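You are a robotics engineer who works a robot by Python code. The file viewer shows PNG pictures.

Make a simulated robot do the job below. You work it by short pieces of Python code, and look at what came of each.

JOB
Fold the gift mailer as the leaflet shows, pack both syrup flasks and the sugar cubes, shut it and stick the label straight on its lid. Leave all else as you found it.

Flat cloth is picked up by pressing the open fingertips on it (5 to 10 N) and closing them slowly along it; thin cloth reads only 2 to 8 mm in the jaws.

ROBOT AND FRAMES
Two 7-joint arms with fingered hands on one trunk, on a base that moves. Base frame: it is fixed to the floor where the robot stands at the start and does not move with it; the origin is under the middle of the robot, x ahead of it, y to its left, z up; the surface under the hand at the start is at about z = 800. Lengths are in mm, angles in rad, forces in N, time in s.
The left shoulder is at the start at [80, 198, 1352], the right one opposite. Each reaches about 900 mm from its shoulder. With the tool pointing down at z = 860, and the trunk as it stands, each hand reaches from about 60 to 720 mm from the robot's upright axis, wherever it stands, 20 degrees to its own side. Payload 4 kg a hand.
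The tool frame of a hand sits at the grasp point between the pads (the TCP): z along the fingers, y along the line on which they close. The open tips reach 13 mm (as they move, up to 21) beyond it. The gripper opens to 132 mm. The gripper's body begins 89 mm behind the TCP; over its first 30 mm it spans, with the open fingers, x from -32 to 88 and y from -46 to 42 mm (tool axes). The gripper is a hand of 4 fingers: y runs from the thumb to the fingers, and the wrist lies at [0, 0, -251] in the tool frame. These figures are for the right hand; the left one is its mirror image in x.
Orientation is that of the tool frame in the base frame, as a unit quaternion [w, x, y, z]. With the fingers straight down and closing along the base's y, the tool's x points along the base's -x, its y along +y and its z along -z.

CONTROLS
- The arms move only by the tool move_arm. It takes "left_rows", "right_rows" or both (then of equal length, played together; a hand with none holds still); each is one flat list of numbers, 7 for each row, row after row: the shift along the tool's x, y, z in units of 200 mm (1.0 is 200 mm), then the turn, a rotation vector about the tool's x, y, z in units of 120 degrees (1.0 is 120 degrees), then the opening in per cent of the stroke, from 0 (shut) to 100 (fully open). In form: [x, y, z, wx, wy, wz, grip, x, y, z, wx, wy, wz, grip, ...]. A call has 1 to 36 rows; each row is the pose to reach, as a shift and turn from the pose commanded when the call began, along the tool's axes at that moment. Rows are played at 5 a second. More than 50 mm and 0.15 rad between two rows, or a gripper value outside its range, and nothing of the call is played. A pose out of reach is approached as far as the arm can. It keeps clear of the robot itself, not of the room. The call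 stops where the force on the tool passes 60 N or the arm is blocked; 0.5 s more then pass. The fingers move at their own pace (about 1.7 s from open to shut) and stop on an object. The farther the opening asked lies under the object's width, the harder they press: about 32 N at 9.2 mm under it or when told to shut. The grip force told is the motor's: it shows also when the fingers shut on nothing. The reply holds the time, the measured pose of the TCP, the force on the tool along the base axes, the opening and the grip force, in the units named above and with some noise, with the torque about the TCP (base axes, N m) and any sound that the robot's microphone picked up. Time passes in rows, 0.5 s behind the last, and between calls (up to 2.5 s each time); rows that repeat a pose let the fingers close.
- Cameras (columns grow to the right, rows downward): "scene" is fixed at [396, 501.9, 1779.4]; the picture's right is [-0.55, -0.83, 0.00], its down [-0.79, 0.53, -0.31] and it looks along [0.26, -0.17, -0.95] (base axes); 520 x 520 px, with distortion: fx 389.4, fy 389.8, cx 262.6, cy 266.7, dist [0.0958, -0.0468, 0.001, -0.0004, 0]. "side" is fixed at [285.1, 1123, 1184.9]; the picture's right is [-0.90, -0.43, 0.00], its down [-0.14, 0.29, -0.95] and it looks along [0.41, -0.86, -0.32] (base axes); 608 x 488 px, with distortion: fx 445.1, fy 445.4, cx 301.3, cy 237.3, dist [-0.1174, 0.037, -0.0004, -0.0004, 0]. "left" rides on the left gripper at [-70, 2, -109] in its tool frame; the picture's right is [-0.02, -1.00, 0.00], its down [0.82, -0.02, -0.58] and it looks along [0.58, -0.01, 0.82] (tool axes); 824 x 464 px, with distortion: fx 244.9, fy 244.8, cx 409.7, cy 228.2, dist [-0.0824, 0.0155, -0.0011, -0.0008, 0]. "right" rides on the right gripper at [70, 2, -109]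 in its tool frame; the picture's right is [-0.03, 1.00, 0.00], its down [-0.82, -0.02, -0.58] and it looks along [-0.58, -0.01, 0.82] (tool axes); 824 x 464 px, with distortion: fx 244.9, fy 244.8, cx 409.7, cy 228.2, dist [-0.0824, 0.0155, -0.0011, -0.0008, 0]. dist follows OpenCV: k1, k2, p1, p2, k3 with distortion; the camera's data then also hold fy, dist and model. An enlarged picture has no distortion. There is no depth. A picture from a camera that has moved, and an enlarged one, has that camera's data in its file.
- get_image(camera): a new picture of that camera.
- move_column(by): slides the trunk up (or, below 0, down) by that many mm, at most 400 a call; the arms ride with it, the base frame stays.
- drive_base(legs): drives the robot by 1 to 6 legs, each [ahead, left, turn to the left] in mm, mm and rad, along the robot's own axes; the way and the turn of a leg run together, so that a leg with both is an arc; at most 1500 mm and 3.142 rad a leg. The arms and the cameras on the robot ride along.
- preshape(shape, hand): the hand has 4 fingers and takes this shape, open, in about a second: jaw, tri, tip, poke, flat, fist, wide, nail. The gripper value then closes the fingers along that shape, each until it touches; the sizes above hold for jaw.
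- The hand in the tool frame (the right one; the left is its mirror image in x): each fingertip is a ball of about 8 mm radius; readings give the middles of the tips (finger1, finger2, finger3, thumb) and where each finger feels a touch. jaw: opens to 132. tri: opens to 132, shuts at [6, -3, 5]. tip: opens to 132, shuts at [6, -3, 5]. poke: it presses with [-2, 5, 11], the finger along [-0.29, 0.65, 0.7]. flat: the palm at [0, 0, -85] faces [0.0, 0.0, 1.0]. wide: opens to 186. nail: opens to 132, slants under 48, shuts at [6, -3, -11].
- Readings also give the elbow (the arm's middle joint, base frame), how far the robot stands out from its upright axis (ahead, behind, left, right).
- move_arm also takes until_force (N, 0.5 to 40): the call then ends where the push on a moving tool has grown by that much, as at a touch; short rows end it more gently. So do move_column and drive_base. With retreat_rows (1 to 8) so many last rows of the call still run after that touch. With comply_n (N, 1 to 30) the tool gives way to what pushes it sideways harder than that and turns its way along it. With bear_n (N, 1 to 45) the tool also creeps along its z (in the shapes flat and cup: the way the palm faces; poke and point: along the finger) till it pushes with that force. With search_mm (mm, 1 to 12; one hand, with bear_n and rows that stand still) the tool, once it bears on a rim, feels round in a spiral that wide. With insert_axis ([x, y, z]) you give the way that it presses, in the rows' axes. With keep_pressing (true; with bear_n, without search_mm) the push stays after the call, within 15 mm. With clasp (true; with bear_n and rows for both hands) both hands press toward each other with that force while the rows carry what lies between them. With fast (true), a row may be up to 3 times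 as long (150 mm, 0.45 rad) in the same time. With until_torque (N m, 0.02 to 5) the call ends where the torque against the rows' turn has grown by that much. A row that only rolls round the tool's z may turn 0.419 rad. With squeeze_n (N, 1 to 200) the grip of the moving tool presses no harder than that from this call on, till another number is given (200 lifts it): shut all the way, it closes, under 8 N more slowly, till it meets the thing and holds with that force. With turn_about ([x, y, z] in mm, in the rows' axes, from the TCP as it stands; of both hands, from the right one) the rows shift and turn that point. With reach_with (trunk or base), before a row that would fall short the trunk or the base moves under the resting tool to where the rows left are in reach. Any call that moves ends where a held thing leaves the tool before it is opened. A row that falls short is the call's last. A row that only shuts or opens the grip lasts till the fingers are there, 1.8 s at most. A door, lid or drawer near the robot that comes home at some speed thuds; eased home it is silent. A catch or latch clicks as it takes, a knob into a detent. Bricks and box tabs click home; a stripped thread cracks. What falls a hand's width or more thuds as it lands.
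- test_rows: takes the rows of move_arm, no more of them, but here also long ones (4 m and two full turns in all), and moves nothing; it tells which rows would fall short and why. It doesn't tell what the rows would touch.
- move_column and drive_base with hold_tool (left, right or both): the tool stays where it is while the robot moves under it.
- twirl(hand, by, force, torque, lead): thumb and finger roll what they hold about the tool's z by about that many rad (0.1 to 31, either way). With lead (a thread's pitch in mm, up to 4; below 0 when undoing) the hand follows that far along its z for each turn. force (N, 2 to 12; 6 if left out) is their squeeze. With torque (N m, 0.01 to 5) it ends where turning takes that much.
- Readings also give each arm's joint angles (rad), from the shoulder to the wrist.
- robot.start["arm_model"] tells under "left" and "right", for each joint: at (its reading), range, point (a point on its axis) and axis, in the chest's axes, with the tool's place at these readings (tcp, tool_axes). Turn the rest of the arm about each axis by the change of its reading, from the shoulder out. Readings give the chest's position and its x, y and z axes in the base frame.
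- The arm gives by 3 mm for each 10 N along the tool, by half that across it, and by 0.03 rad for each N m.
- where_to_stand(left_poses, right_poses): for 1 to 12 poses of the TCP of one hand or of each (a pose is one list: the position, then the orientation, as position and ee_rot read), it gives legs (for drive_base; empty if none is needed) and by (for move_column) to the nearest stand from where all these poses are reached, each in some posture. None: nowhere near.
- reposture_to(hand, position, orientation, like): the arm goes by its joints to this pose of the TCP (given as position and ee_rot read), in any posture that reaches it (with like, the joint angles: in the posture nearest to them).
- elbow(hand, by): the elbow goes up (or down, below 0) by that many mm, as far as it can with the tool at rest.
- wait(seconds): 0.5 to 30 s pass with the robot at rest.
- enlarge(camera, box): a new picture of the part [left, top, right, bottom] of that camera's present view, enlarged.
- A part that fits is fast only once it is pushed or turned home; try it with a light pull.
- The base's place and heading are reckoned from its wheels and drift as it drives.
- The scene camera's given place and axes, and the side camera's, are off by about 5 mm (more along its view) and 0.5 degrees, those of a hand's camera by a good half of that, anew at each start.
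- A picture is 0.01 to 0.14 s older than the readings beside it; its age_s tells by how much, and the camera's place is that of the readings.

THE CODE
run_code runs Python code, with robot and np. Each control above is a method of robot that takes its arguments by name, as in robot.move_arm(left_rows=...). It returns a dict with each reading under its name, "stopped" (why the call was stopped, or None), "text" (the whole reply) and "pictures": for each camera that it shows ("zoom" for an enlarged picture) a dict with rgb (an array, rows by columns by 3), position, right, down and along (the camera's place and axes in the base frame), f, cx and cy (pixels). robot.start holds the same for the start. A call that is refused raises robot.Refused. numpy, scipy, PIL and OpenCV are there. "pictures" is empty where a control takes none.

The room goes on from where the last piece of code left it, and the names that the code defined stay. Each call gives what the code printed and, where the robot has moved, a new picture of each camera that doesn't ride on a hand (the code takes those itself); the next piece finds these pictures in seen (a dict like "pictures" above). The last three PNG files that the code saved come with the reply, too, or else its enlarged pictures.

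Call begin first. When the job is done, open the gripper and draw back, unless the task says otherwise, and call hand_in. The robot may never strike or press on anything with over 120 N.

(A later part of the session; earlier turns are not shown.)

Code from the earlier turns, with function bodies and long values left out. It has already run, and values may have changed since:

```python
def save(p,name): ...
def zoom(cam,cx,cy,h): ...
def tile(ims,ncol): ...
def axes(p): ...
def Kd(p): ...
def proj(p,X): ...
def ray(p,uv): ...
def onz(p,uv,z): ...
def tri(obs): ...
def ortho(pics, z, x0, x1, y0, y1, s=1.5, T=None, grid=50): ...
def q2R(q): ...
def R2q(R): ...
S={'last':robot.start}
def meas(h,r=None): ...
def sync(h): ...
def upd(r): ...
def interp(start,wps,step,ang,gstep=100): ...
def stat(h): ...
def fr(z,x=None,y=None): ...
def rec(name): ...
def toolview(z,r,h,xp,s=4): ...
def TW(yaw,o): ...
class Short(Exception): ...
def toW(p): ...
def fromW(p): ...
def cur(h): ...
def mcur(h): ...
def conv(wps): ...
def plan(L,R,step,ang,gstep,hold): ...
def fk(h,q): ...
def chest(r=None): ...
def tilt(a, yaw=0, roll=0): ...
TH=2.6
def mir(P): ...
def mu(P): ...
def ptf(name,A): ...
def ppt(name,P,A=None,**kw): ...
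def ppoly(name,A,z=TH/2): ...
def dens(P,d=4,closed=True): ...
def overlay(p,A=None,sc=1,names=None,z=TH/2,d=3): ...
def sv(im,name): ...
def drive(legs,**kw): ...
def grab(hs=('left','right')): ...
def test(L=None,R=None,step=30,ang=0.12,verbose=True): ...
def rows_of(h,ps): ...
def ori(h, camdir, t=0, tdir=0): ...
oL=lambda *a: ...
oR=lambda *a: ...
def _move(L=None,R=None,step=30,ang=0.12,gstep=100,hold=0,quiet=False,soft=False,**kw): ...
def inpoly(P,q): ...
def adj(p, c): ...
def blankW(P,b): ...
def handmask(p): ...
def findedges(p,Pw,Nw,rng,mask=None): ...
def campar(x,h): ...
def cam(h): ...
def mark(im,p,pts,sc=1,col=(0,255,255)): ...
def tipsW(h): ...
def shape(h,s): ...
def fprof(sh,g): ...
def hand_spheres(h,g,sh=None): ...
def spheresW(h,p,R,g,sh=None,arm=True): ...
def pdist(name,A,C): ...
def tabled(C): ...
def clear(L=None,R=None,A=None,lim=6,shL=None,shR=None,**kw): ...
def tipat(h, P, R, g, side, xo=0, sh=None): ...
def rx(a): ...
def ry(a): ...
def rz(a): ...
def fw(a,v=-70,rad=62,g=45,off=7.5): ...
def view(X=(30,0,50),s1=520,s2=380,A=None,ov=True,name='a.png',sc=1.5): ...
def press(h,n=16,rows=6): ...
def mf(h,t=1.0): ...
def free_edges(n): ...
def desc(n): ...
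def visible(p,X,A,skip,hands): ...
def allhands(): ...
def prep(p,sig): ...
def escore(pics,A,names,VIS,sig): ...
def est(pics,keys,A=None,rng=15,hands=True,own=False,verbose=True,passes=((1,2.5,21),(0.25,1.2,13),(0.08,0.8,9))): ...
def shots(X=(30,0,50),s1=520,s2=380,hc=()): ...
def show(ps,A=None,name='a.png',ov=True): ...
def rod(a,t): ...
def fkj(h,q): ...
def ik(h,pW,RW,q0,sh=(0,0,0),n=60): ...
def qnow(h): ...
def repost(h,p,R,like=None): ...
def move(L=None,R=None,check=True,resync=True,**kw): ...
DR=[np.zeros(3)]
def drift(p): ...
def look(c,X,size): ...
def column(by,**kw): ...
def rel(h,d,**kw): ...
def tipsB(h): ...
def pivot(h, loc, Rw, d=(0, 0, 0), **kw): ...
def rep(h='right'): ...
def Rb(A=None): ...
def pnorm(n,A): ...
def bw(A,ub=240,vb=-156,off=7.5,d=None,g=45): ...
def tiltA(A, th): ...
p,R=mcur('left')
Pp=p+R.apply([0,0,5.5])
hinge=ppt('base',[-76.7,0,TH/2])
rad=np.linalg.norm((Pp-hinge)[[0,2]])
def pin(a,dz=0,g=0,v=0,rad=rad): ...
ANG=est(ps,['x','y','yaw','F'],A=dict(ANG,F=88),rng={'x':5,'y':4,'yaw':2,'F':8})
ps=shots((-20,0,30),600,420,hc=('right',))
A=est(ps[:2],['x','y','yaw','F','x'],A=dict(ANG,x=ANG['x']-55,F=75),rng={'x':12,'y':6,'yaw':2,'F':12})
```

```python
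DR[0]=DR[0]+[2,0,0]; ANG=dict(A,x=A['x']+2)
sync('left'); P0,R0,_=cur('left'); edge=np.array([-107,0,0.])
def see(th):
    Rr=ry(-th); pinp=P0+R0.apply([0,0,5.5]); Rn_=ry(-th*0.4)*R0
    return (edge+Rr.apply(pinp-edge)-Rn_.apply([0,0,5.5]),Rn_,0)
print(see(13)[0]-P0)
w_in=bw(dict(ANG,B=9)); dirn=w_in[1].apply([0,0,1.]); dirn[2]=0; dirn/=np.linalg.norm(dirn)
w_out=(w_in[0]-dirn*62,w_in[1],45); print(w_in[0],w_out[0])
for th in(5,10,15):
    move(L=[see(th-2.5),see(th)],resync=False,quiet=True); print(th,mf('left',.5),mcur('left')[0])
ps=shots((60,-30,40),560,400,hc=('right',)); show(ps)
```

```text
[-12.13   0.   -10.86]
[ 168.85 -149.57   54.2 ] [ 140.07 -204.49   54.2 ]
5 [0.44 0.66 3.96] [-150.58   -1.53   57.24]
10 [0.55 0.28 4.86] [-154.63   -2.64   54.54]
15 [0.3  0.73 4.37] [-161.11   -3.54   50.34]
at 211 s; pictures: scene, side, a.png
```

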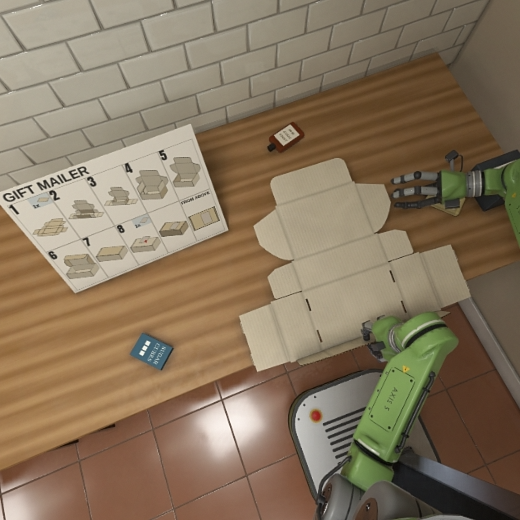

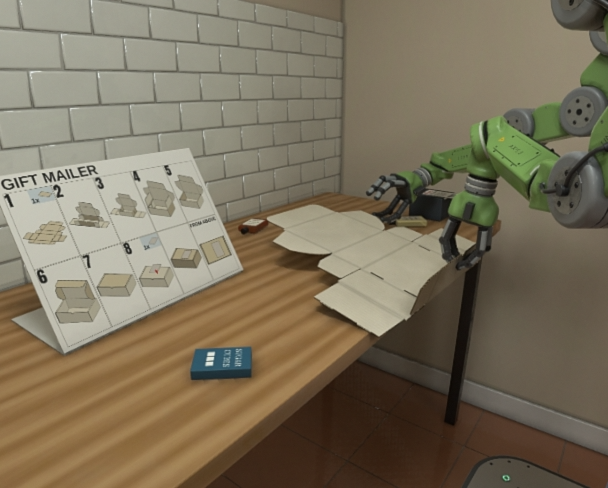

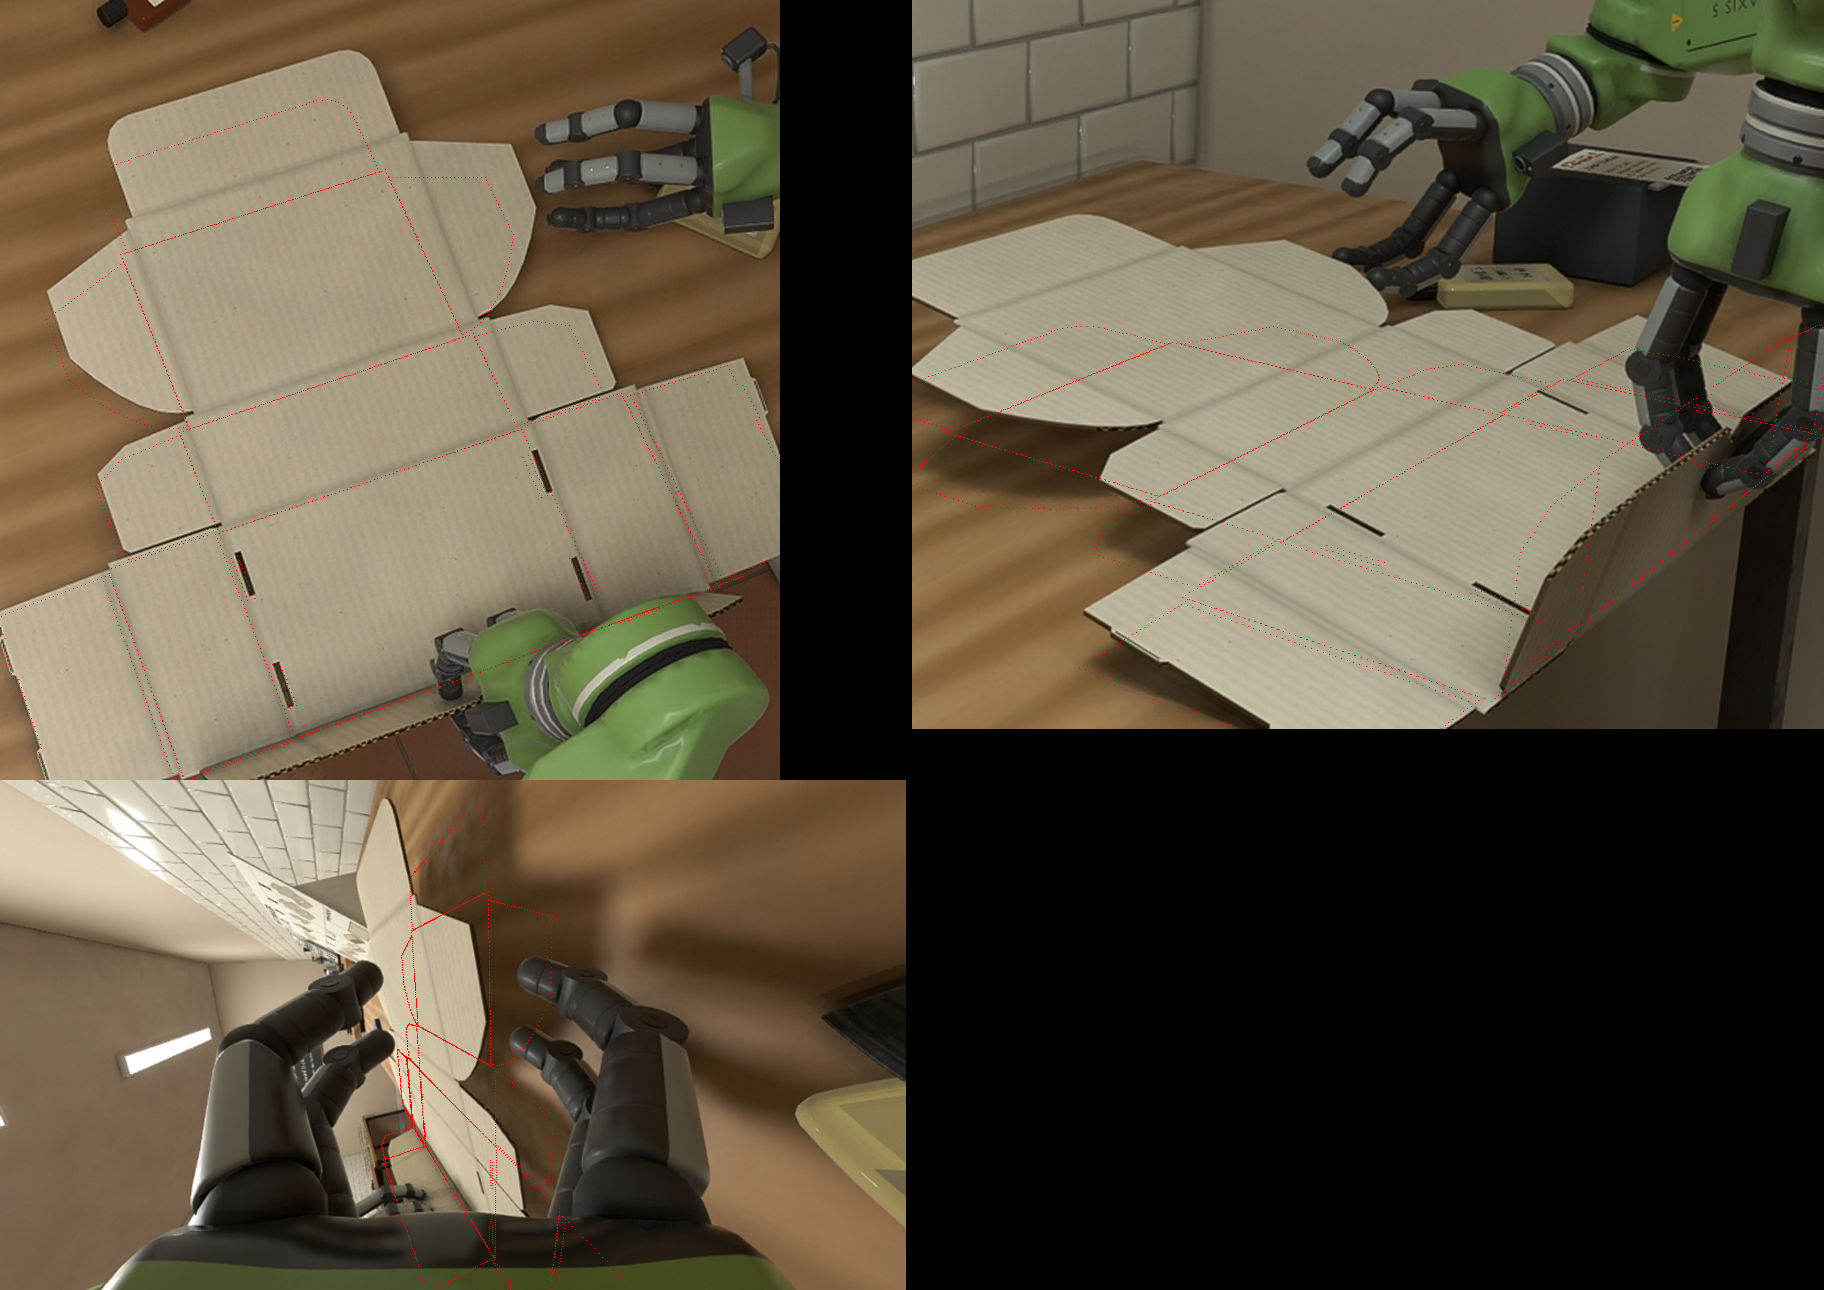

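```python
move(R=[(w_in[0]+[0,0,8],w_in[1],45)],step=15)
move(L=[see(t) for t in(12.5,10,7.5,5)],resync=False); print(mf('left',.5),mf('right',.5),S['last'].get('right_touch'))
move(L=[(None,None,25)],resync=False,hold=1)
rel('left',[0,0,55],step=15)
ps=shots((20,-30,40),560,400,hc=('right',)); show(ps)
```

```text
R p [ 167.17 -148.27   60.44] err [-1.68  1.3  -1.75] aerr 0.006 F [-0.56  0.58  0.  ] w 58.7 gf 0.1 q [ 0.35  0.2   0.81  0.23  1.69 -1.58  1.63]
L p [-150.17   -2.35   56.54] err [ 3.64  0.29 -1.54] aerr 0.007 F [ 0.27 -0.65 -0.4 ] w 0.1 gf 20.5 q [-0.76 -0.83  1.36  1.26  0.71 -2.18  1.55]
[-0.3   0.02 -0.31] [ 0.23 -0.07 -0.35] [[18.7, 31.3, 1.4], None, None, None]
L p [-150.17   -2.77   56.64] err [ 3.64 -0.12 -1.44] aerr 0.006 F [ 0.1 -0.8  0.3] w 32.5 gf 0.0 q [-0.77 -0.83  1.36  1.26  0.71 -2.18  1.55]
L p [-151.58   -3.74  112.24] err [-1.41 -0.97  0.6 ] aerr 0.009 F [0.34 0.29 0.3 ] w 32.6 gf 0.0 q [-0.77 -0.9   1.55  1.25  0.82 -2.35  1.67]
at 218 s; pictures: scene, side, a.png
```

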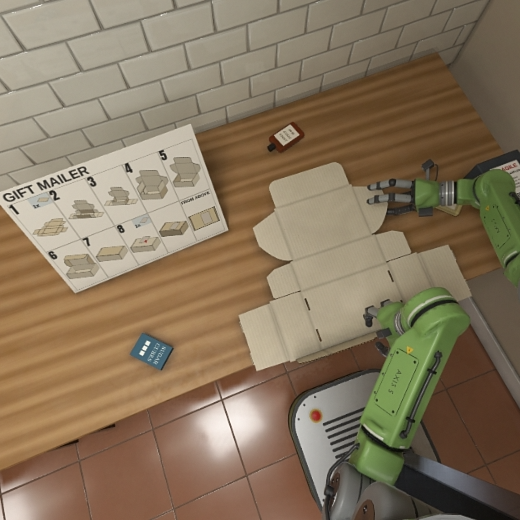

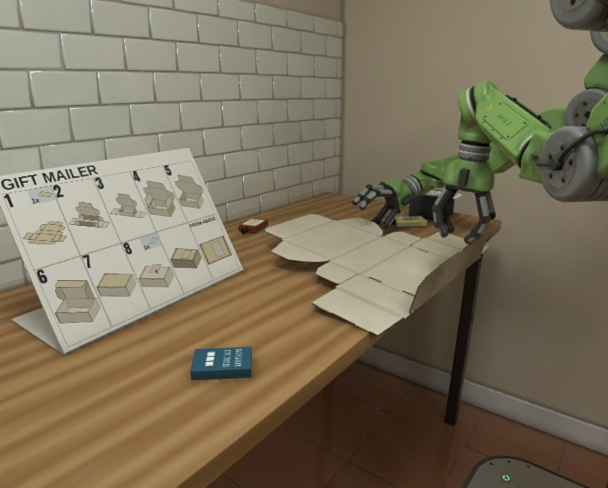

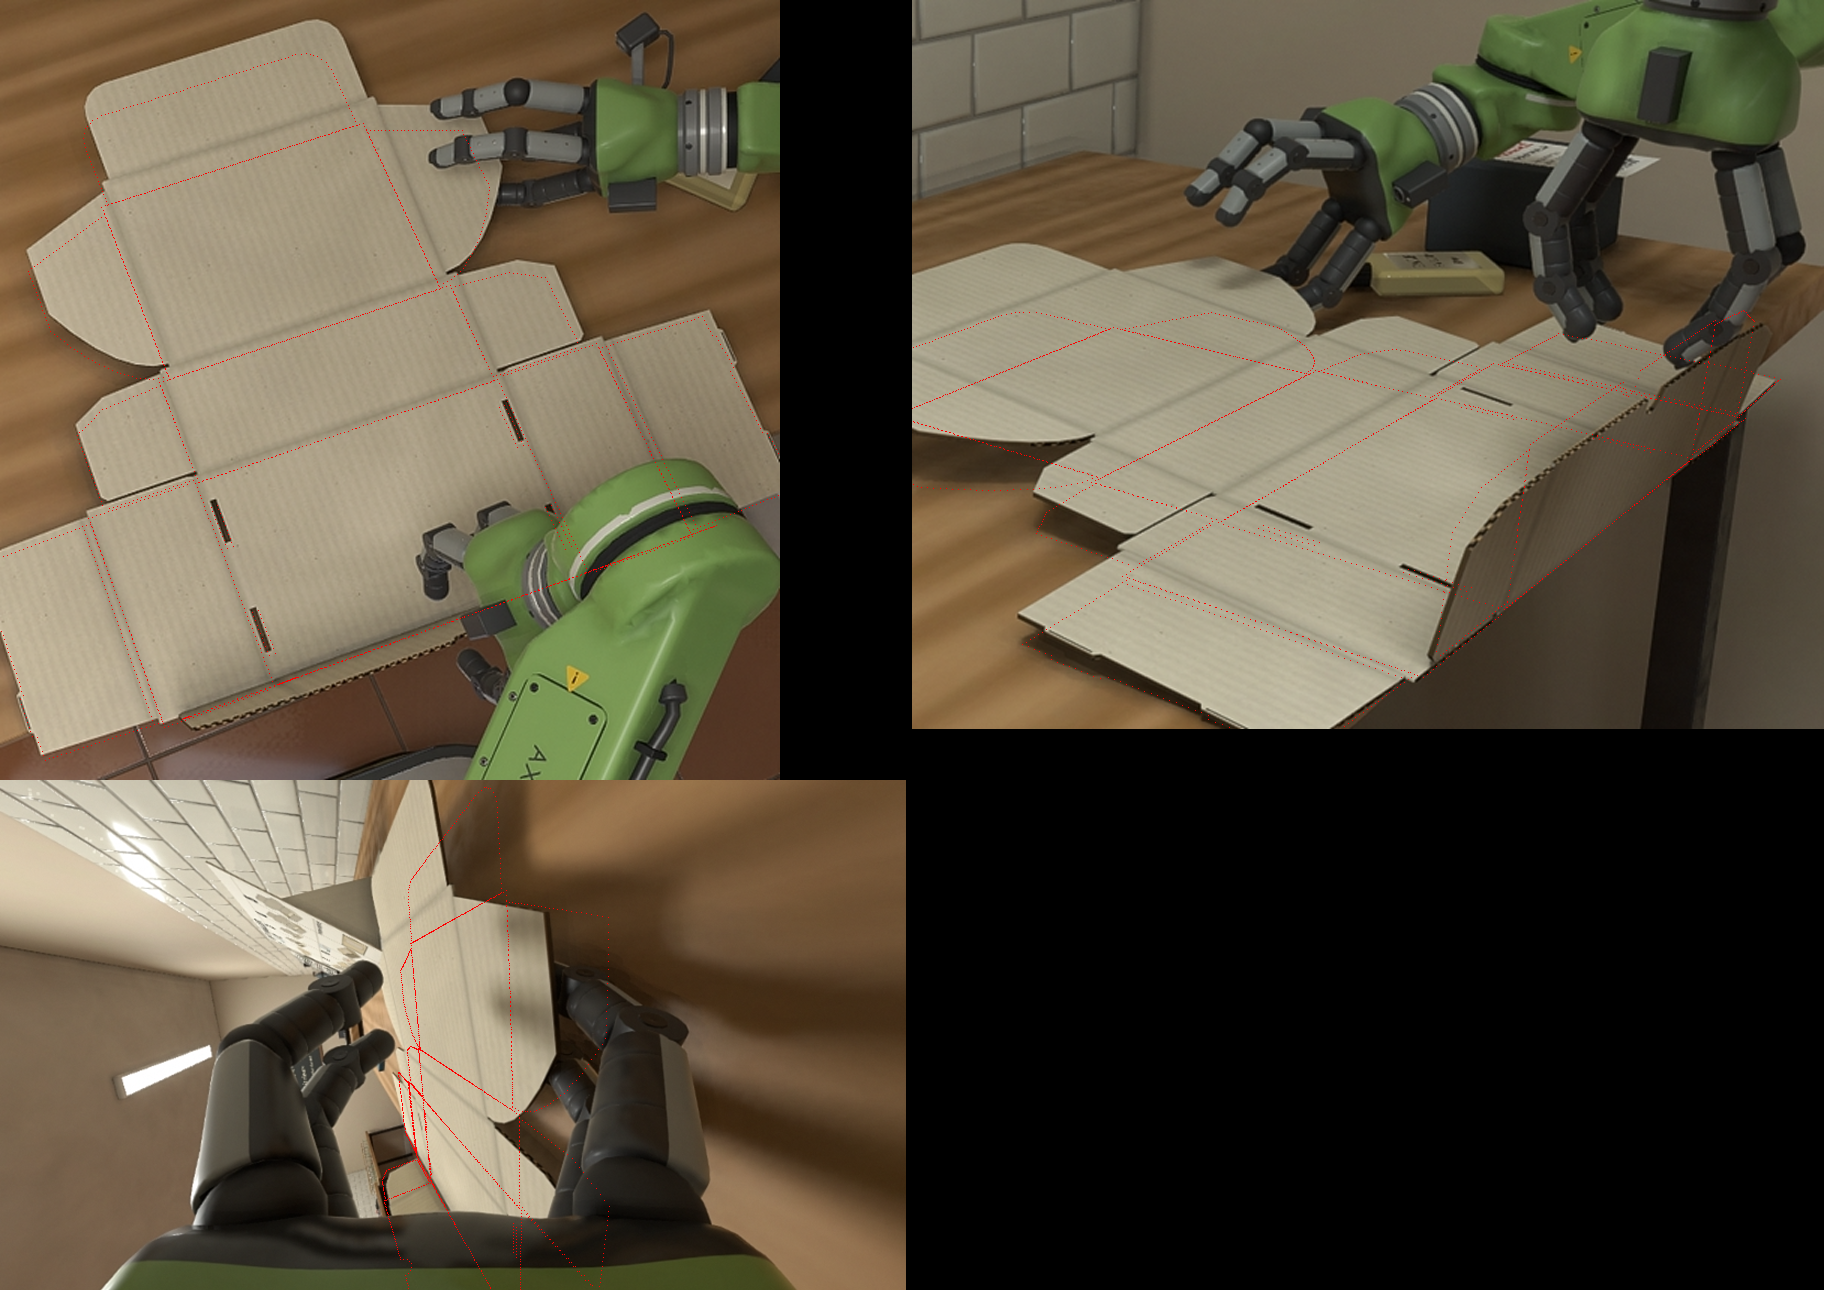

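```python
def holdpose(ub,vb,R,g,h='left',A=None):
    R=Rb(A)*R; s,lab=hand_spheres(h,g); m=np.array([l.startswith('tip') for l in lab]); C=R.apply(s[m,:3]); low=C[C[:,2]<C[:,2].min()+1.5].mean(0)
    return (ppt('base',[ub,vb,TH+8.0],A)-low,R,g)
def setdown(h,w,n=20,above=10):
    k='L' if h=='left' else 'R'
    move(**{k:[(w[0]+[0,0,above],w[1],w[2])]},step=20,quiet=True)
    move(**{k:[(w[0]+[0,0,-2],w[1],w[2])]},step=4,quiet=True)
    return press(h,n,5)
HL=holdpose(20,-15,oL(-179),60)
move(L=[(HL[0]+[-20,0,110],Rb()*oL(-100),40),(HL[0]+[0,0,95],HL[1],60)])
setdown('left',HL,22,30)
ps=shots((20,-30,40),560,400,hc=('right',)); ANG=est(ps,['x','y','yaw','F','B','lid','wR','B'],A=dict(ANG,F=78,B=7,lid=3,wR=3),rng={'x':5,'y':4,'yaw':2,'F':10,'B':8,'lid':6,'wR':6})
def BA(a,**kw): return dict(ANG,B=a,lid=np.interp(a,[7,20,40,70,125],[3,8,14,12,10]),wR=np.interp(a,[7,20,40,70,125],[3,8,13,11,9]),**kw)
for a in(20,32,45):
    move(R=[bw(BA(b)) for b in(a-8,a-4,a)],resync=False,quiet=True); print(a,mf('right',.5),S['last'].get('right_touch'),mf('left',.5))
ps=shots((40,-30,90),560,420,hc=('right','left')); A=est(ps[:3],['B','lid','wR','B','lid'],A=BA(45),rng=10); show(ps,A)
```

```text
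L p [-50.47 -14.85 111.44] err [-1.38  3.88  0.73] aerr 0.003 F [ 0.44  0.73 -0.2 ] w 78.4 gf 0.1 q [-0.58 -0.31  1.22  1.06  1.03 -2.56  0.05]
L p [-47.7  -20.14  14.84] err [0. 0. 0.] aerr 0.000 F [-6.84  1.38 22.7 ] w 79.4 gf 0.0 q [-0.58 -0.22  0.88  1.1   0.77 -2.19 -0.2 ]
est {'x': -66.0, 'y': -5.1, 'yaw': -0.5, 'F': 82.0, 'B': 9.4, 'lid': 2.9, 'wR': 6.8}
20 [ 0.7   0.02 -2.28] [[18.7, 30.9, 3.6], [-19.3, 32.2, 2.8], None, None] [-5.22  3.81 21.41]
32 [ 0.82 -0.7  -1.95] [[18.9, 32.0, 3.3], [-17.5, 30.1, 2.7], None, None] [-4.8   3.03 20.81]
45 [ 1.4  -1.65 -1.24] [[18.9, 31.7, 4.7], None, None, None] [-5.06  2.29 22.79]
est {'B': 44.2, 'lid': 13.1, 'wR': 21.0}
at 234 s; pictures: scene, side, a.png
```

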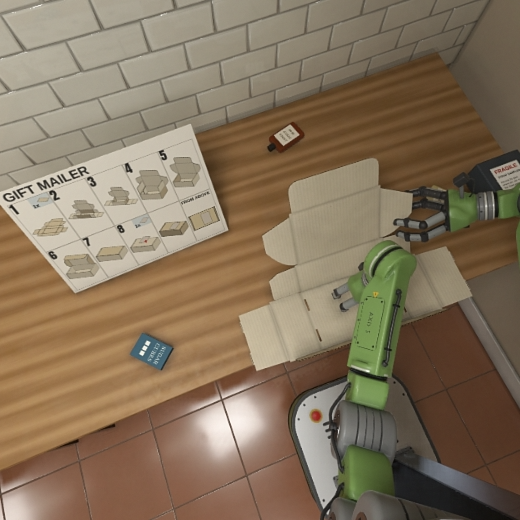

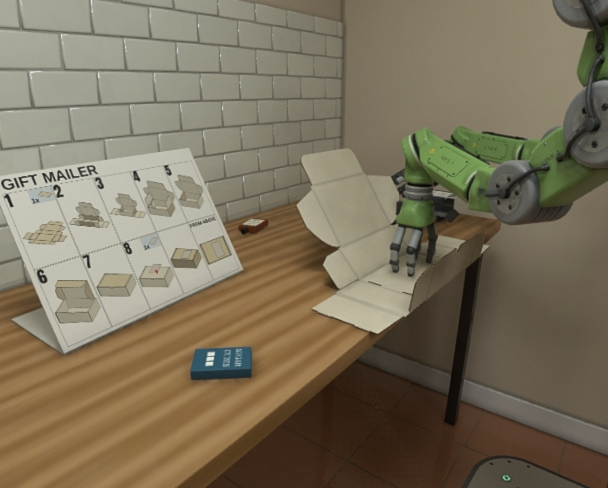

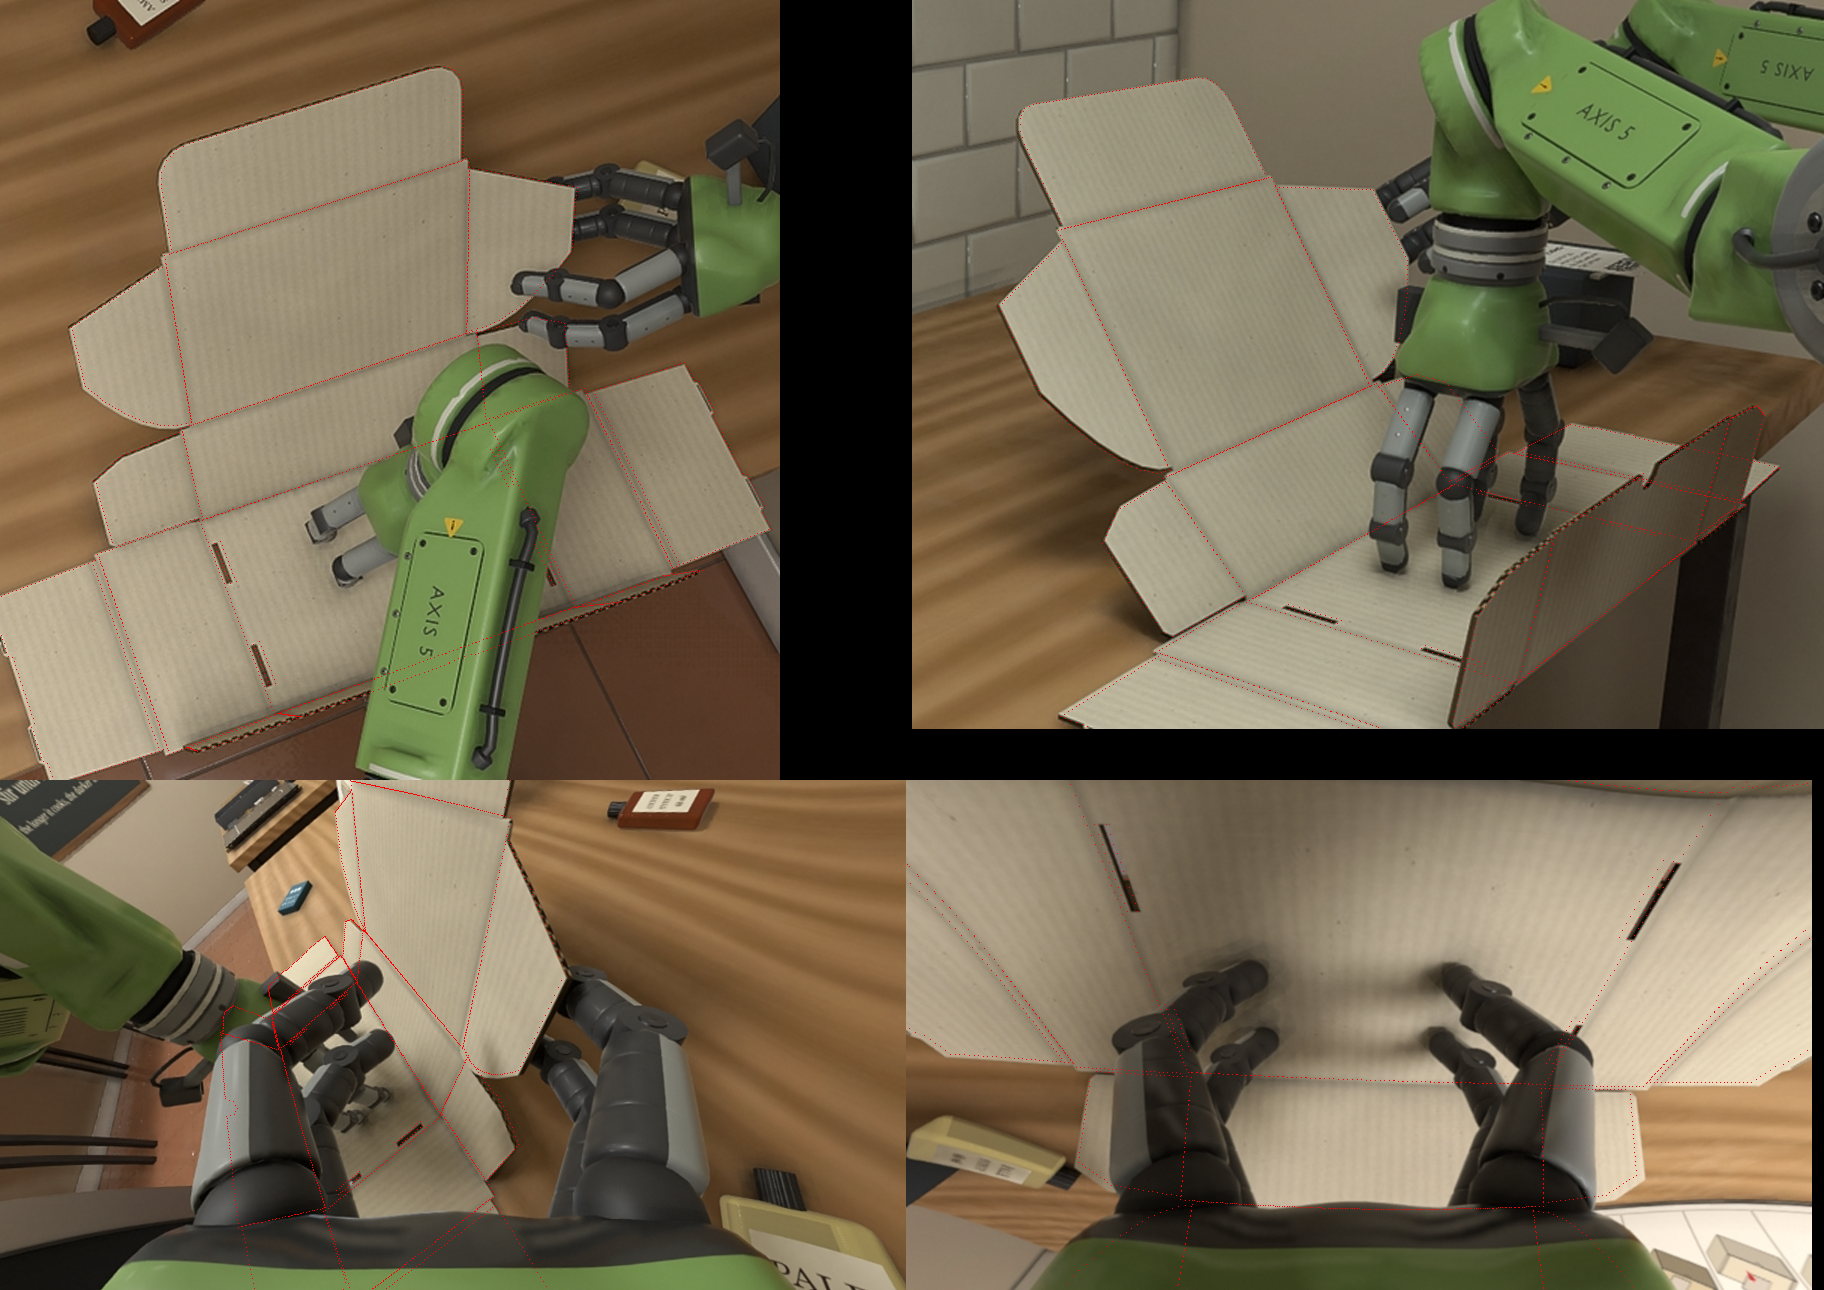

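```python
def BA(a,**kw): return dict(ANG,B=a,lid=np.interp(a,[7,20,40,70,125],[3,8,13,11,9]),wR=np.interp(a,[7,20,40,70,125],[3,10,20,18,16]),**kw)
print(clear(L=cur('left'),R=bw(BA(72)),A=BA(72),lim=10))
for a in(58,72):
    move(R=[bw(BA(b)) for b in(a-9,a-4,a)],resync=False,quiet=True); print(a,mf('right',.5),S['last'].get('right_touch'),mf('left',.5))
ps=shots((20,-30,110),560,460,hc=('right',)); A=est(ps[:3],['B','lid','wR','B','lid'],A=BA(72),rng=10); show(ps,A)
# ease off
for a,l,w in((64,8,14),(56,5,10),(48,2,6),(40,-1,3),(33,-3,0)):
    move(R=[bw(dict(ANG,B=a,lid=l,wR=w))],resync=False,quiet=True); print(a,mf('right',.5),S['last'].get('right_touch'))
ps=shots((40,-30,90),560,420,hc=('right',)); A=est(ps[:3],['B','lid','wR','B','lid'],A=dict(ANG,B=37,lid=-1,wR=3),rng=10); show(ps,A,'b.png')
```

```text
['L.dist+-base 4', 'L.dist--base 4', 'L.tip+-base -0', 'L.tip--base -1', 'L.dist+-table 7', 'L.dist--table 7', 'L.tip+-table 2', 'L.tip--table 2', 'R.dist+-wR -1', 'R.mid+-wR 5', 'R.prox+-wR 10', 'R.tip+-wR -3']
58 [ 1.13 -1.52 -0.46] [[18.1, 31.3, 3.8], None, None, None] [-4.5   2.87 21.97]
72 [ 1.38 -1.11 -0.5 ] [[18.7, 30.7, 5.3], None, None, None] [-4.43  2.58 22.14]
est {'B': 74.0, 'lid': 10.5, 'wR': 19.7}
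64 [ 0.61  0.61 -0.57] [[18.7, 30.7, 2.9], None, None, None]
56 [ 0.33 -0.4  -0.6 ] [[18.9, 31.3, 3.3], None, None, None]
48 [ 0.46 -0.34 -0.1 ] [[19.1, 30.5, 2.6], None, None, None]
40 [-0.03 -0.3  -0.09] None
33 [-0.32  0.41 -0.18] None
est {'B': 40.6, 'lid': -1.0, 'wR': 6.3}
at 246 s; pictures: scene, side, a.png, b.png
```

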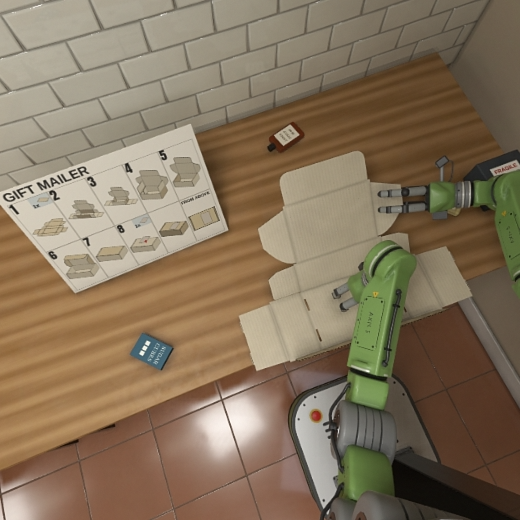

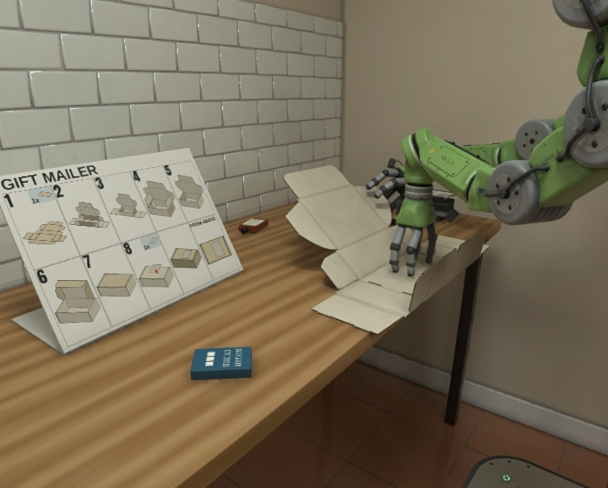

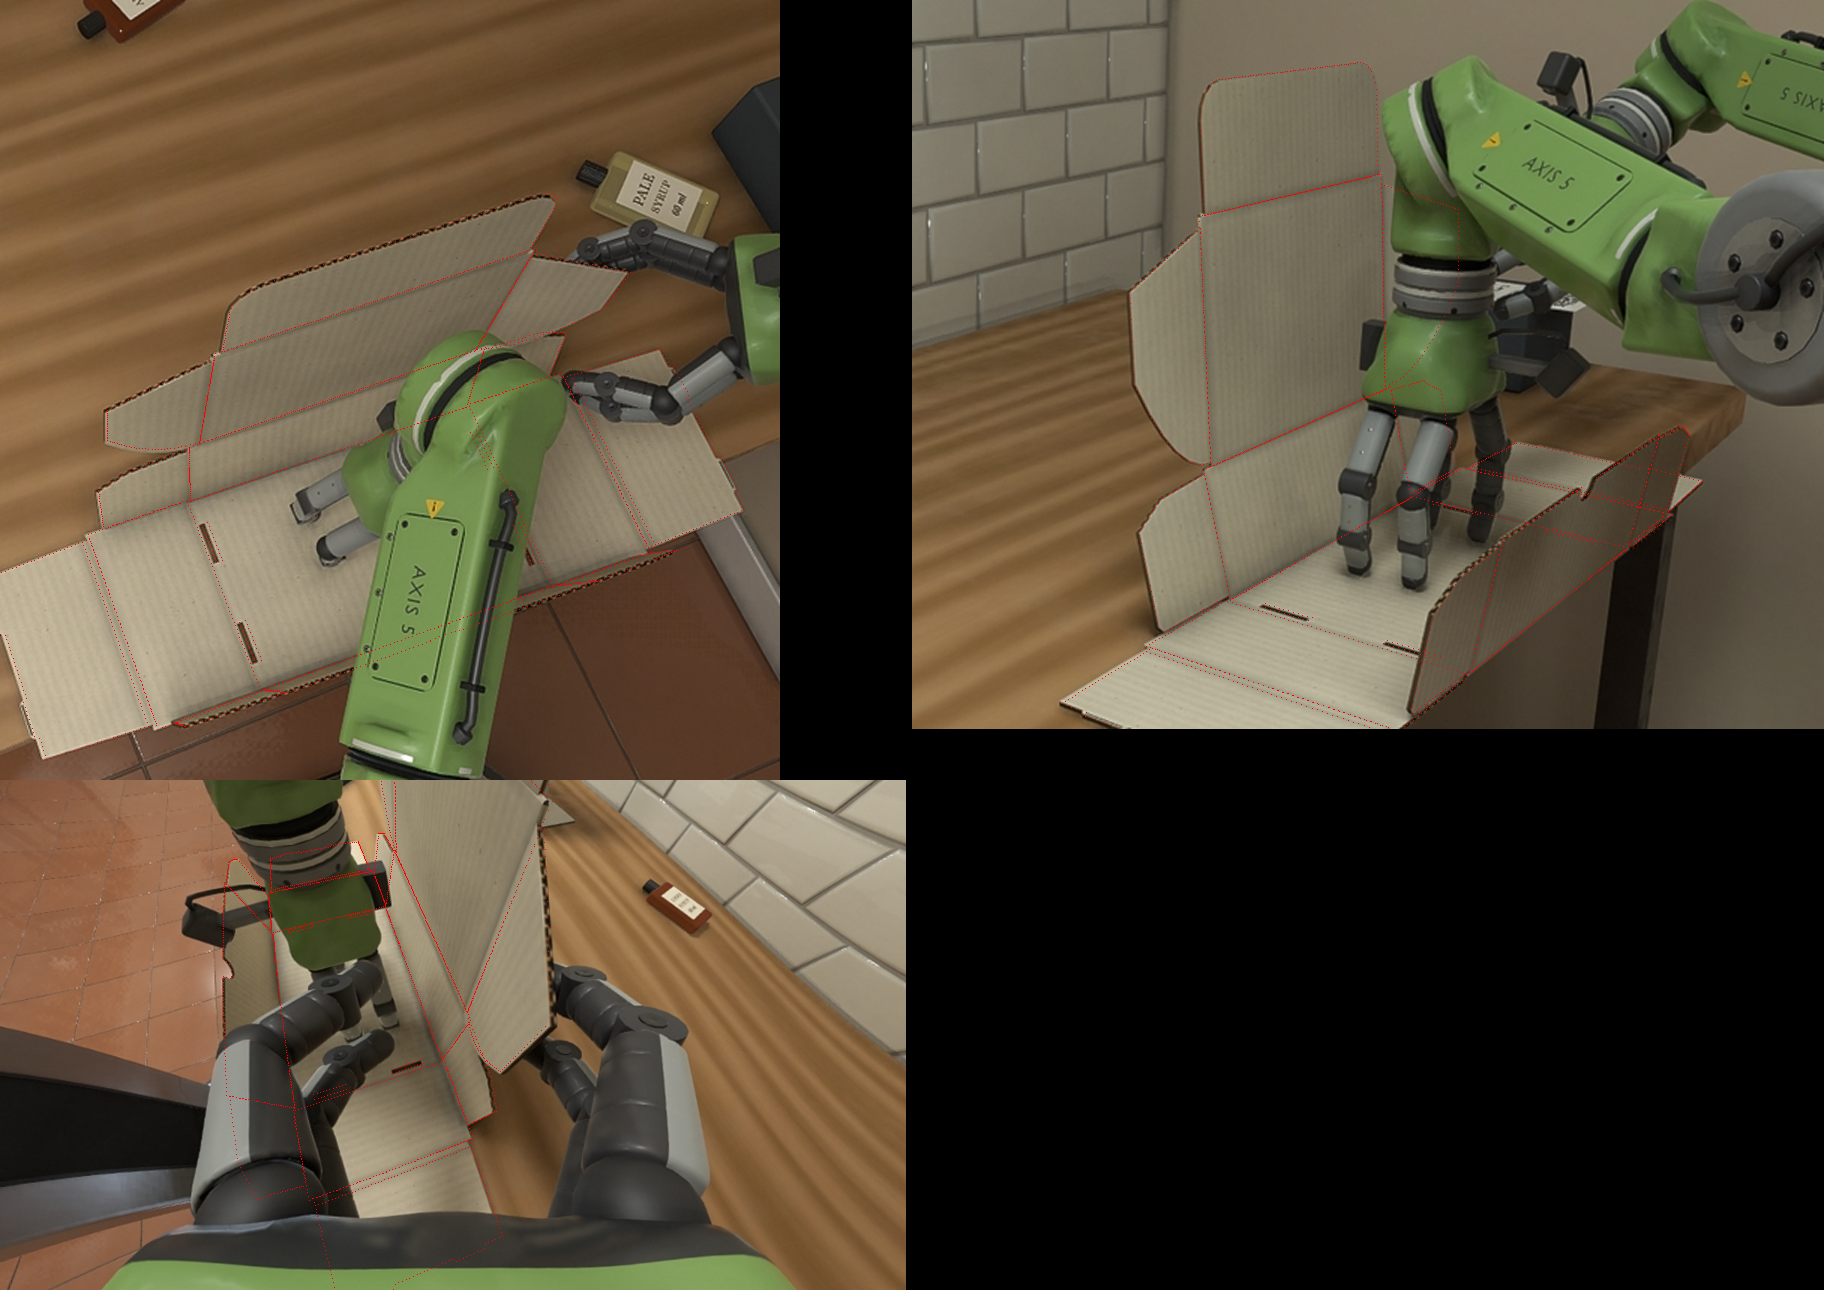

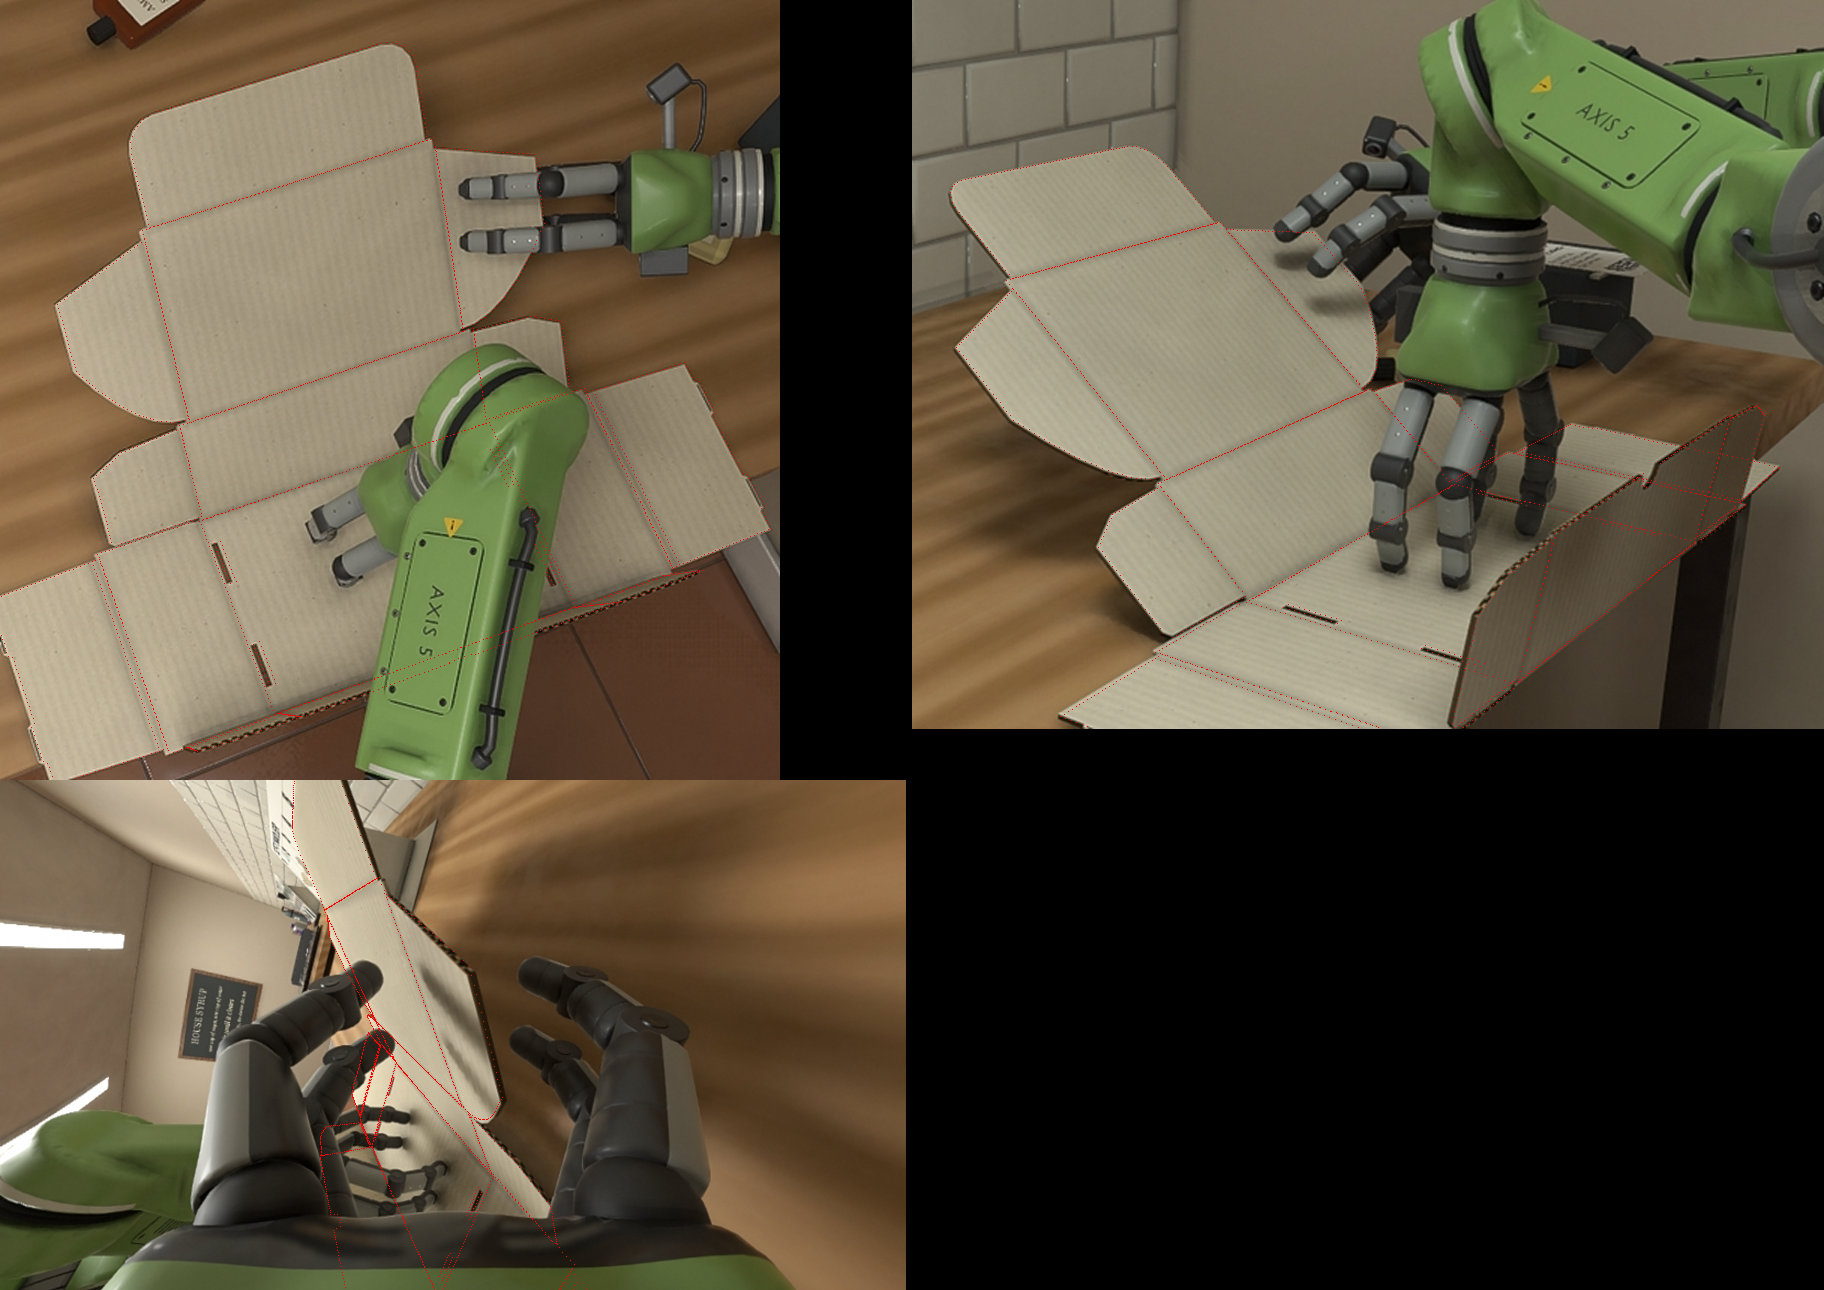

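```python
ANG=dict(A)
def liftoff(h,dz=60):
    k='L' if h=='left' else 'R'; p=mcur(h)[0]; sync(h)
    move(**{k:[(p+[0,0,22],None,None)]},resync=False,quiet=True,step=11); p2=mcur(h)[0]
    if dz>22: move(**{k:[(p+[0,0,dz],None,None)]},quiet=True)
def BA(a,**kw): return dict(ANG,B=a,lid=np.interp(a,[40,56,74,125],[-1,5,10.5,9]),wR=np.interp(a,[40,56,74,125],[6,11,17,15]),**kw)
def bw2(a): return bw(BA(a),ub=238,vb=-148,g=float(np.interp(a,[90,115],[45,28])))
HL=holdpose(25,261,oL(-179),18)
for a in(90,110,120,130): print(a,[c for c in clear(L=HL,R=bw2(a),A=BA(a),lim=10) if 'table' not in c])
liftoff('left',50)
move(L=[(HL[0]+[0,0,45],HL[1],18)])
setdown('left',HL,24)
move(R=[bw2(36),bw2(40)],step=10)
for a in(74,95,112):
    move(R=[bw2(b) for b in np.arange(ANG['B'] if a==74 else prev,a+.1,4.2)[1:]]+[bw2(a)],resync=False,quiet=True); prev=a; print(a,mf('right',.5),S['last'].get('right_touch'),mf('left',.5))
ps=shots((-60,-30,110),560,460,hc=('right',)); A=est(ps[:3],['x','y','yaw','B','lid','wR','B','lid'],A=BA(112),rng={'x':4,'y':4,'yaw':2,'B':8,'lid':6,'wR':6}); show(ps,A)
```

```text
90 ['L.dist+-iL 4', 'L.dist--iL 4', 'L.tip+-iL 0', 'L.tip--iL 0', 'R.dist+-wR -0', 'R.mid+-wR 8', 'R.tip+-wR -3']
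110 ['L.dist+-iL 4', 'L.dist--iL 4', 'L.tip+-iL 0', 'L.tip--iL 0', 'R.dist+-wR 2', 'R.tip+-wR -3']
120 ['L.dist+-iL 4', 'L.dist--iL 4', 'L.tip+-iL 0', 'L.tip--iL 0', 'R.dist+-wR 3', 'R.tip+-wR -3']
130 ['L.dist+-iL 4', 'L.dist--iL 4', 'L.tip+-iL 0', 'L.tip--iL 0', 'R.dist--eFR 4', 'R.mid--eFR 8', 'R.dist+-wR 3', 'R.tip+-wR -3']
L p [-40.28 254.14  63.34] err [-1.43 -1.54  2.34] aerr 0.011 F [-0.39 -0.51 -0.3 ] w 24.4 gf 0.1 q [ 0.14 -0.47  1.07  1.31  0.95 -2.47 -0.74]
L p [-37.46 258.14  12.24] err [0. 0. 0.] aerr 0.000 F [-3.81  2.04 20.1 ] w 21.7 gf 0.1 q [ 0.14 -0.39  0.88  1.3   0.8  -2.26 -0.89]
R p [ 116.29 -139.75  129.04] err [-0.12 -0.13  1.35] aerr 0.003 F [ 0.19 -0.78 -1.  ] w 59.0 gf 0.1 q [ 0.37 -0.17  1.13  0.53  1.74 -1.77  1.33]
74 [ 1.31 -0.66  0.36] [[19.3, 30.4, 3.9], None, None, None] [-1.95  1.62 23.64]
  >> stopped in row 4 (right hand): the arm was blocked (hand on something outside); the commanded pose is now the measured one | ['stopped in row 4 (right hand): the arm was blocked (hand on something outside); the commanded pose is now the measured one']
R p [ -22.2  -149.42  158.44] err [0. 0. 0.] aerr 0.000 F [ 1.21 -0.73 -0.6 ] w 58.7 gf 0.0 q [ 0.49 -0.73  1.35  1.13  1.78 -2.17  0.61]
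Traceback (most recent call last):
  File "code43", line 16, in <module>
    move(R=[bw2(b) for b in np.arange(ANG['B'] if a==74 else prev,a+.1,4.2)[1:]]+[bw2(a)],resync=False,quiet=True); prev=a; print(a,mf('right',.5),S['last'].get('right_touch'),mf('left',.5))
    ~~~~^^^^^^^^^^^^^^^^^^^^^^^^^^^^^^^^^^^^^^^^^^^^^^^^^^^^^^^^^^^^^^^^^^^^^^^^^^^^^^^^^^^^^^^^^^^^^^^^^^^^^^^^^^
  File "code26", line 9, in move
    return _move(L=L,R=R,**kw)
  File "code15", line 34, in _move
    if not soft: raise Short('move ended early')
                 ^^^^^^^^^^^^^^^^^^^^^^^^^^^^^^^
Short: move ended early
at 261 s; pictures: scene, side
```

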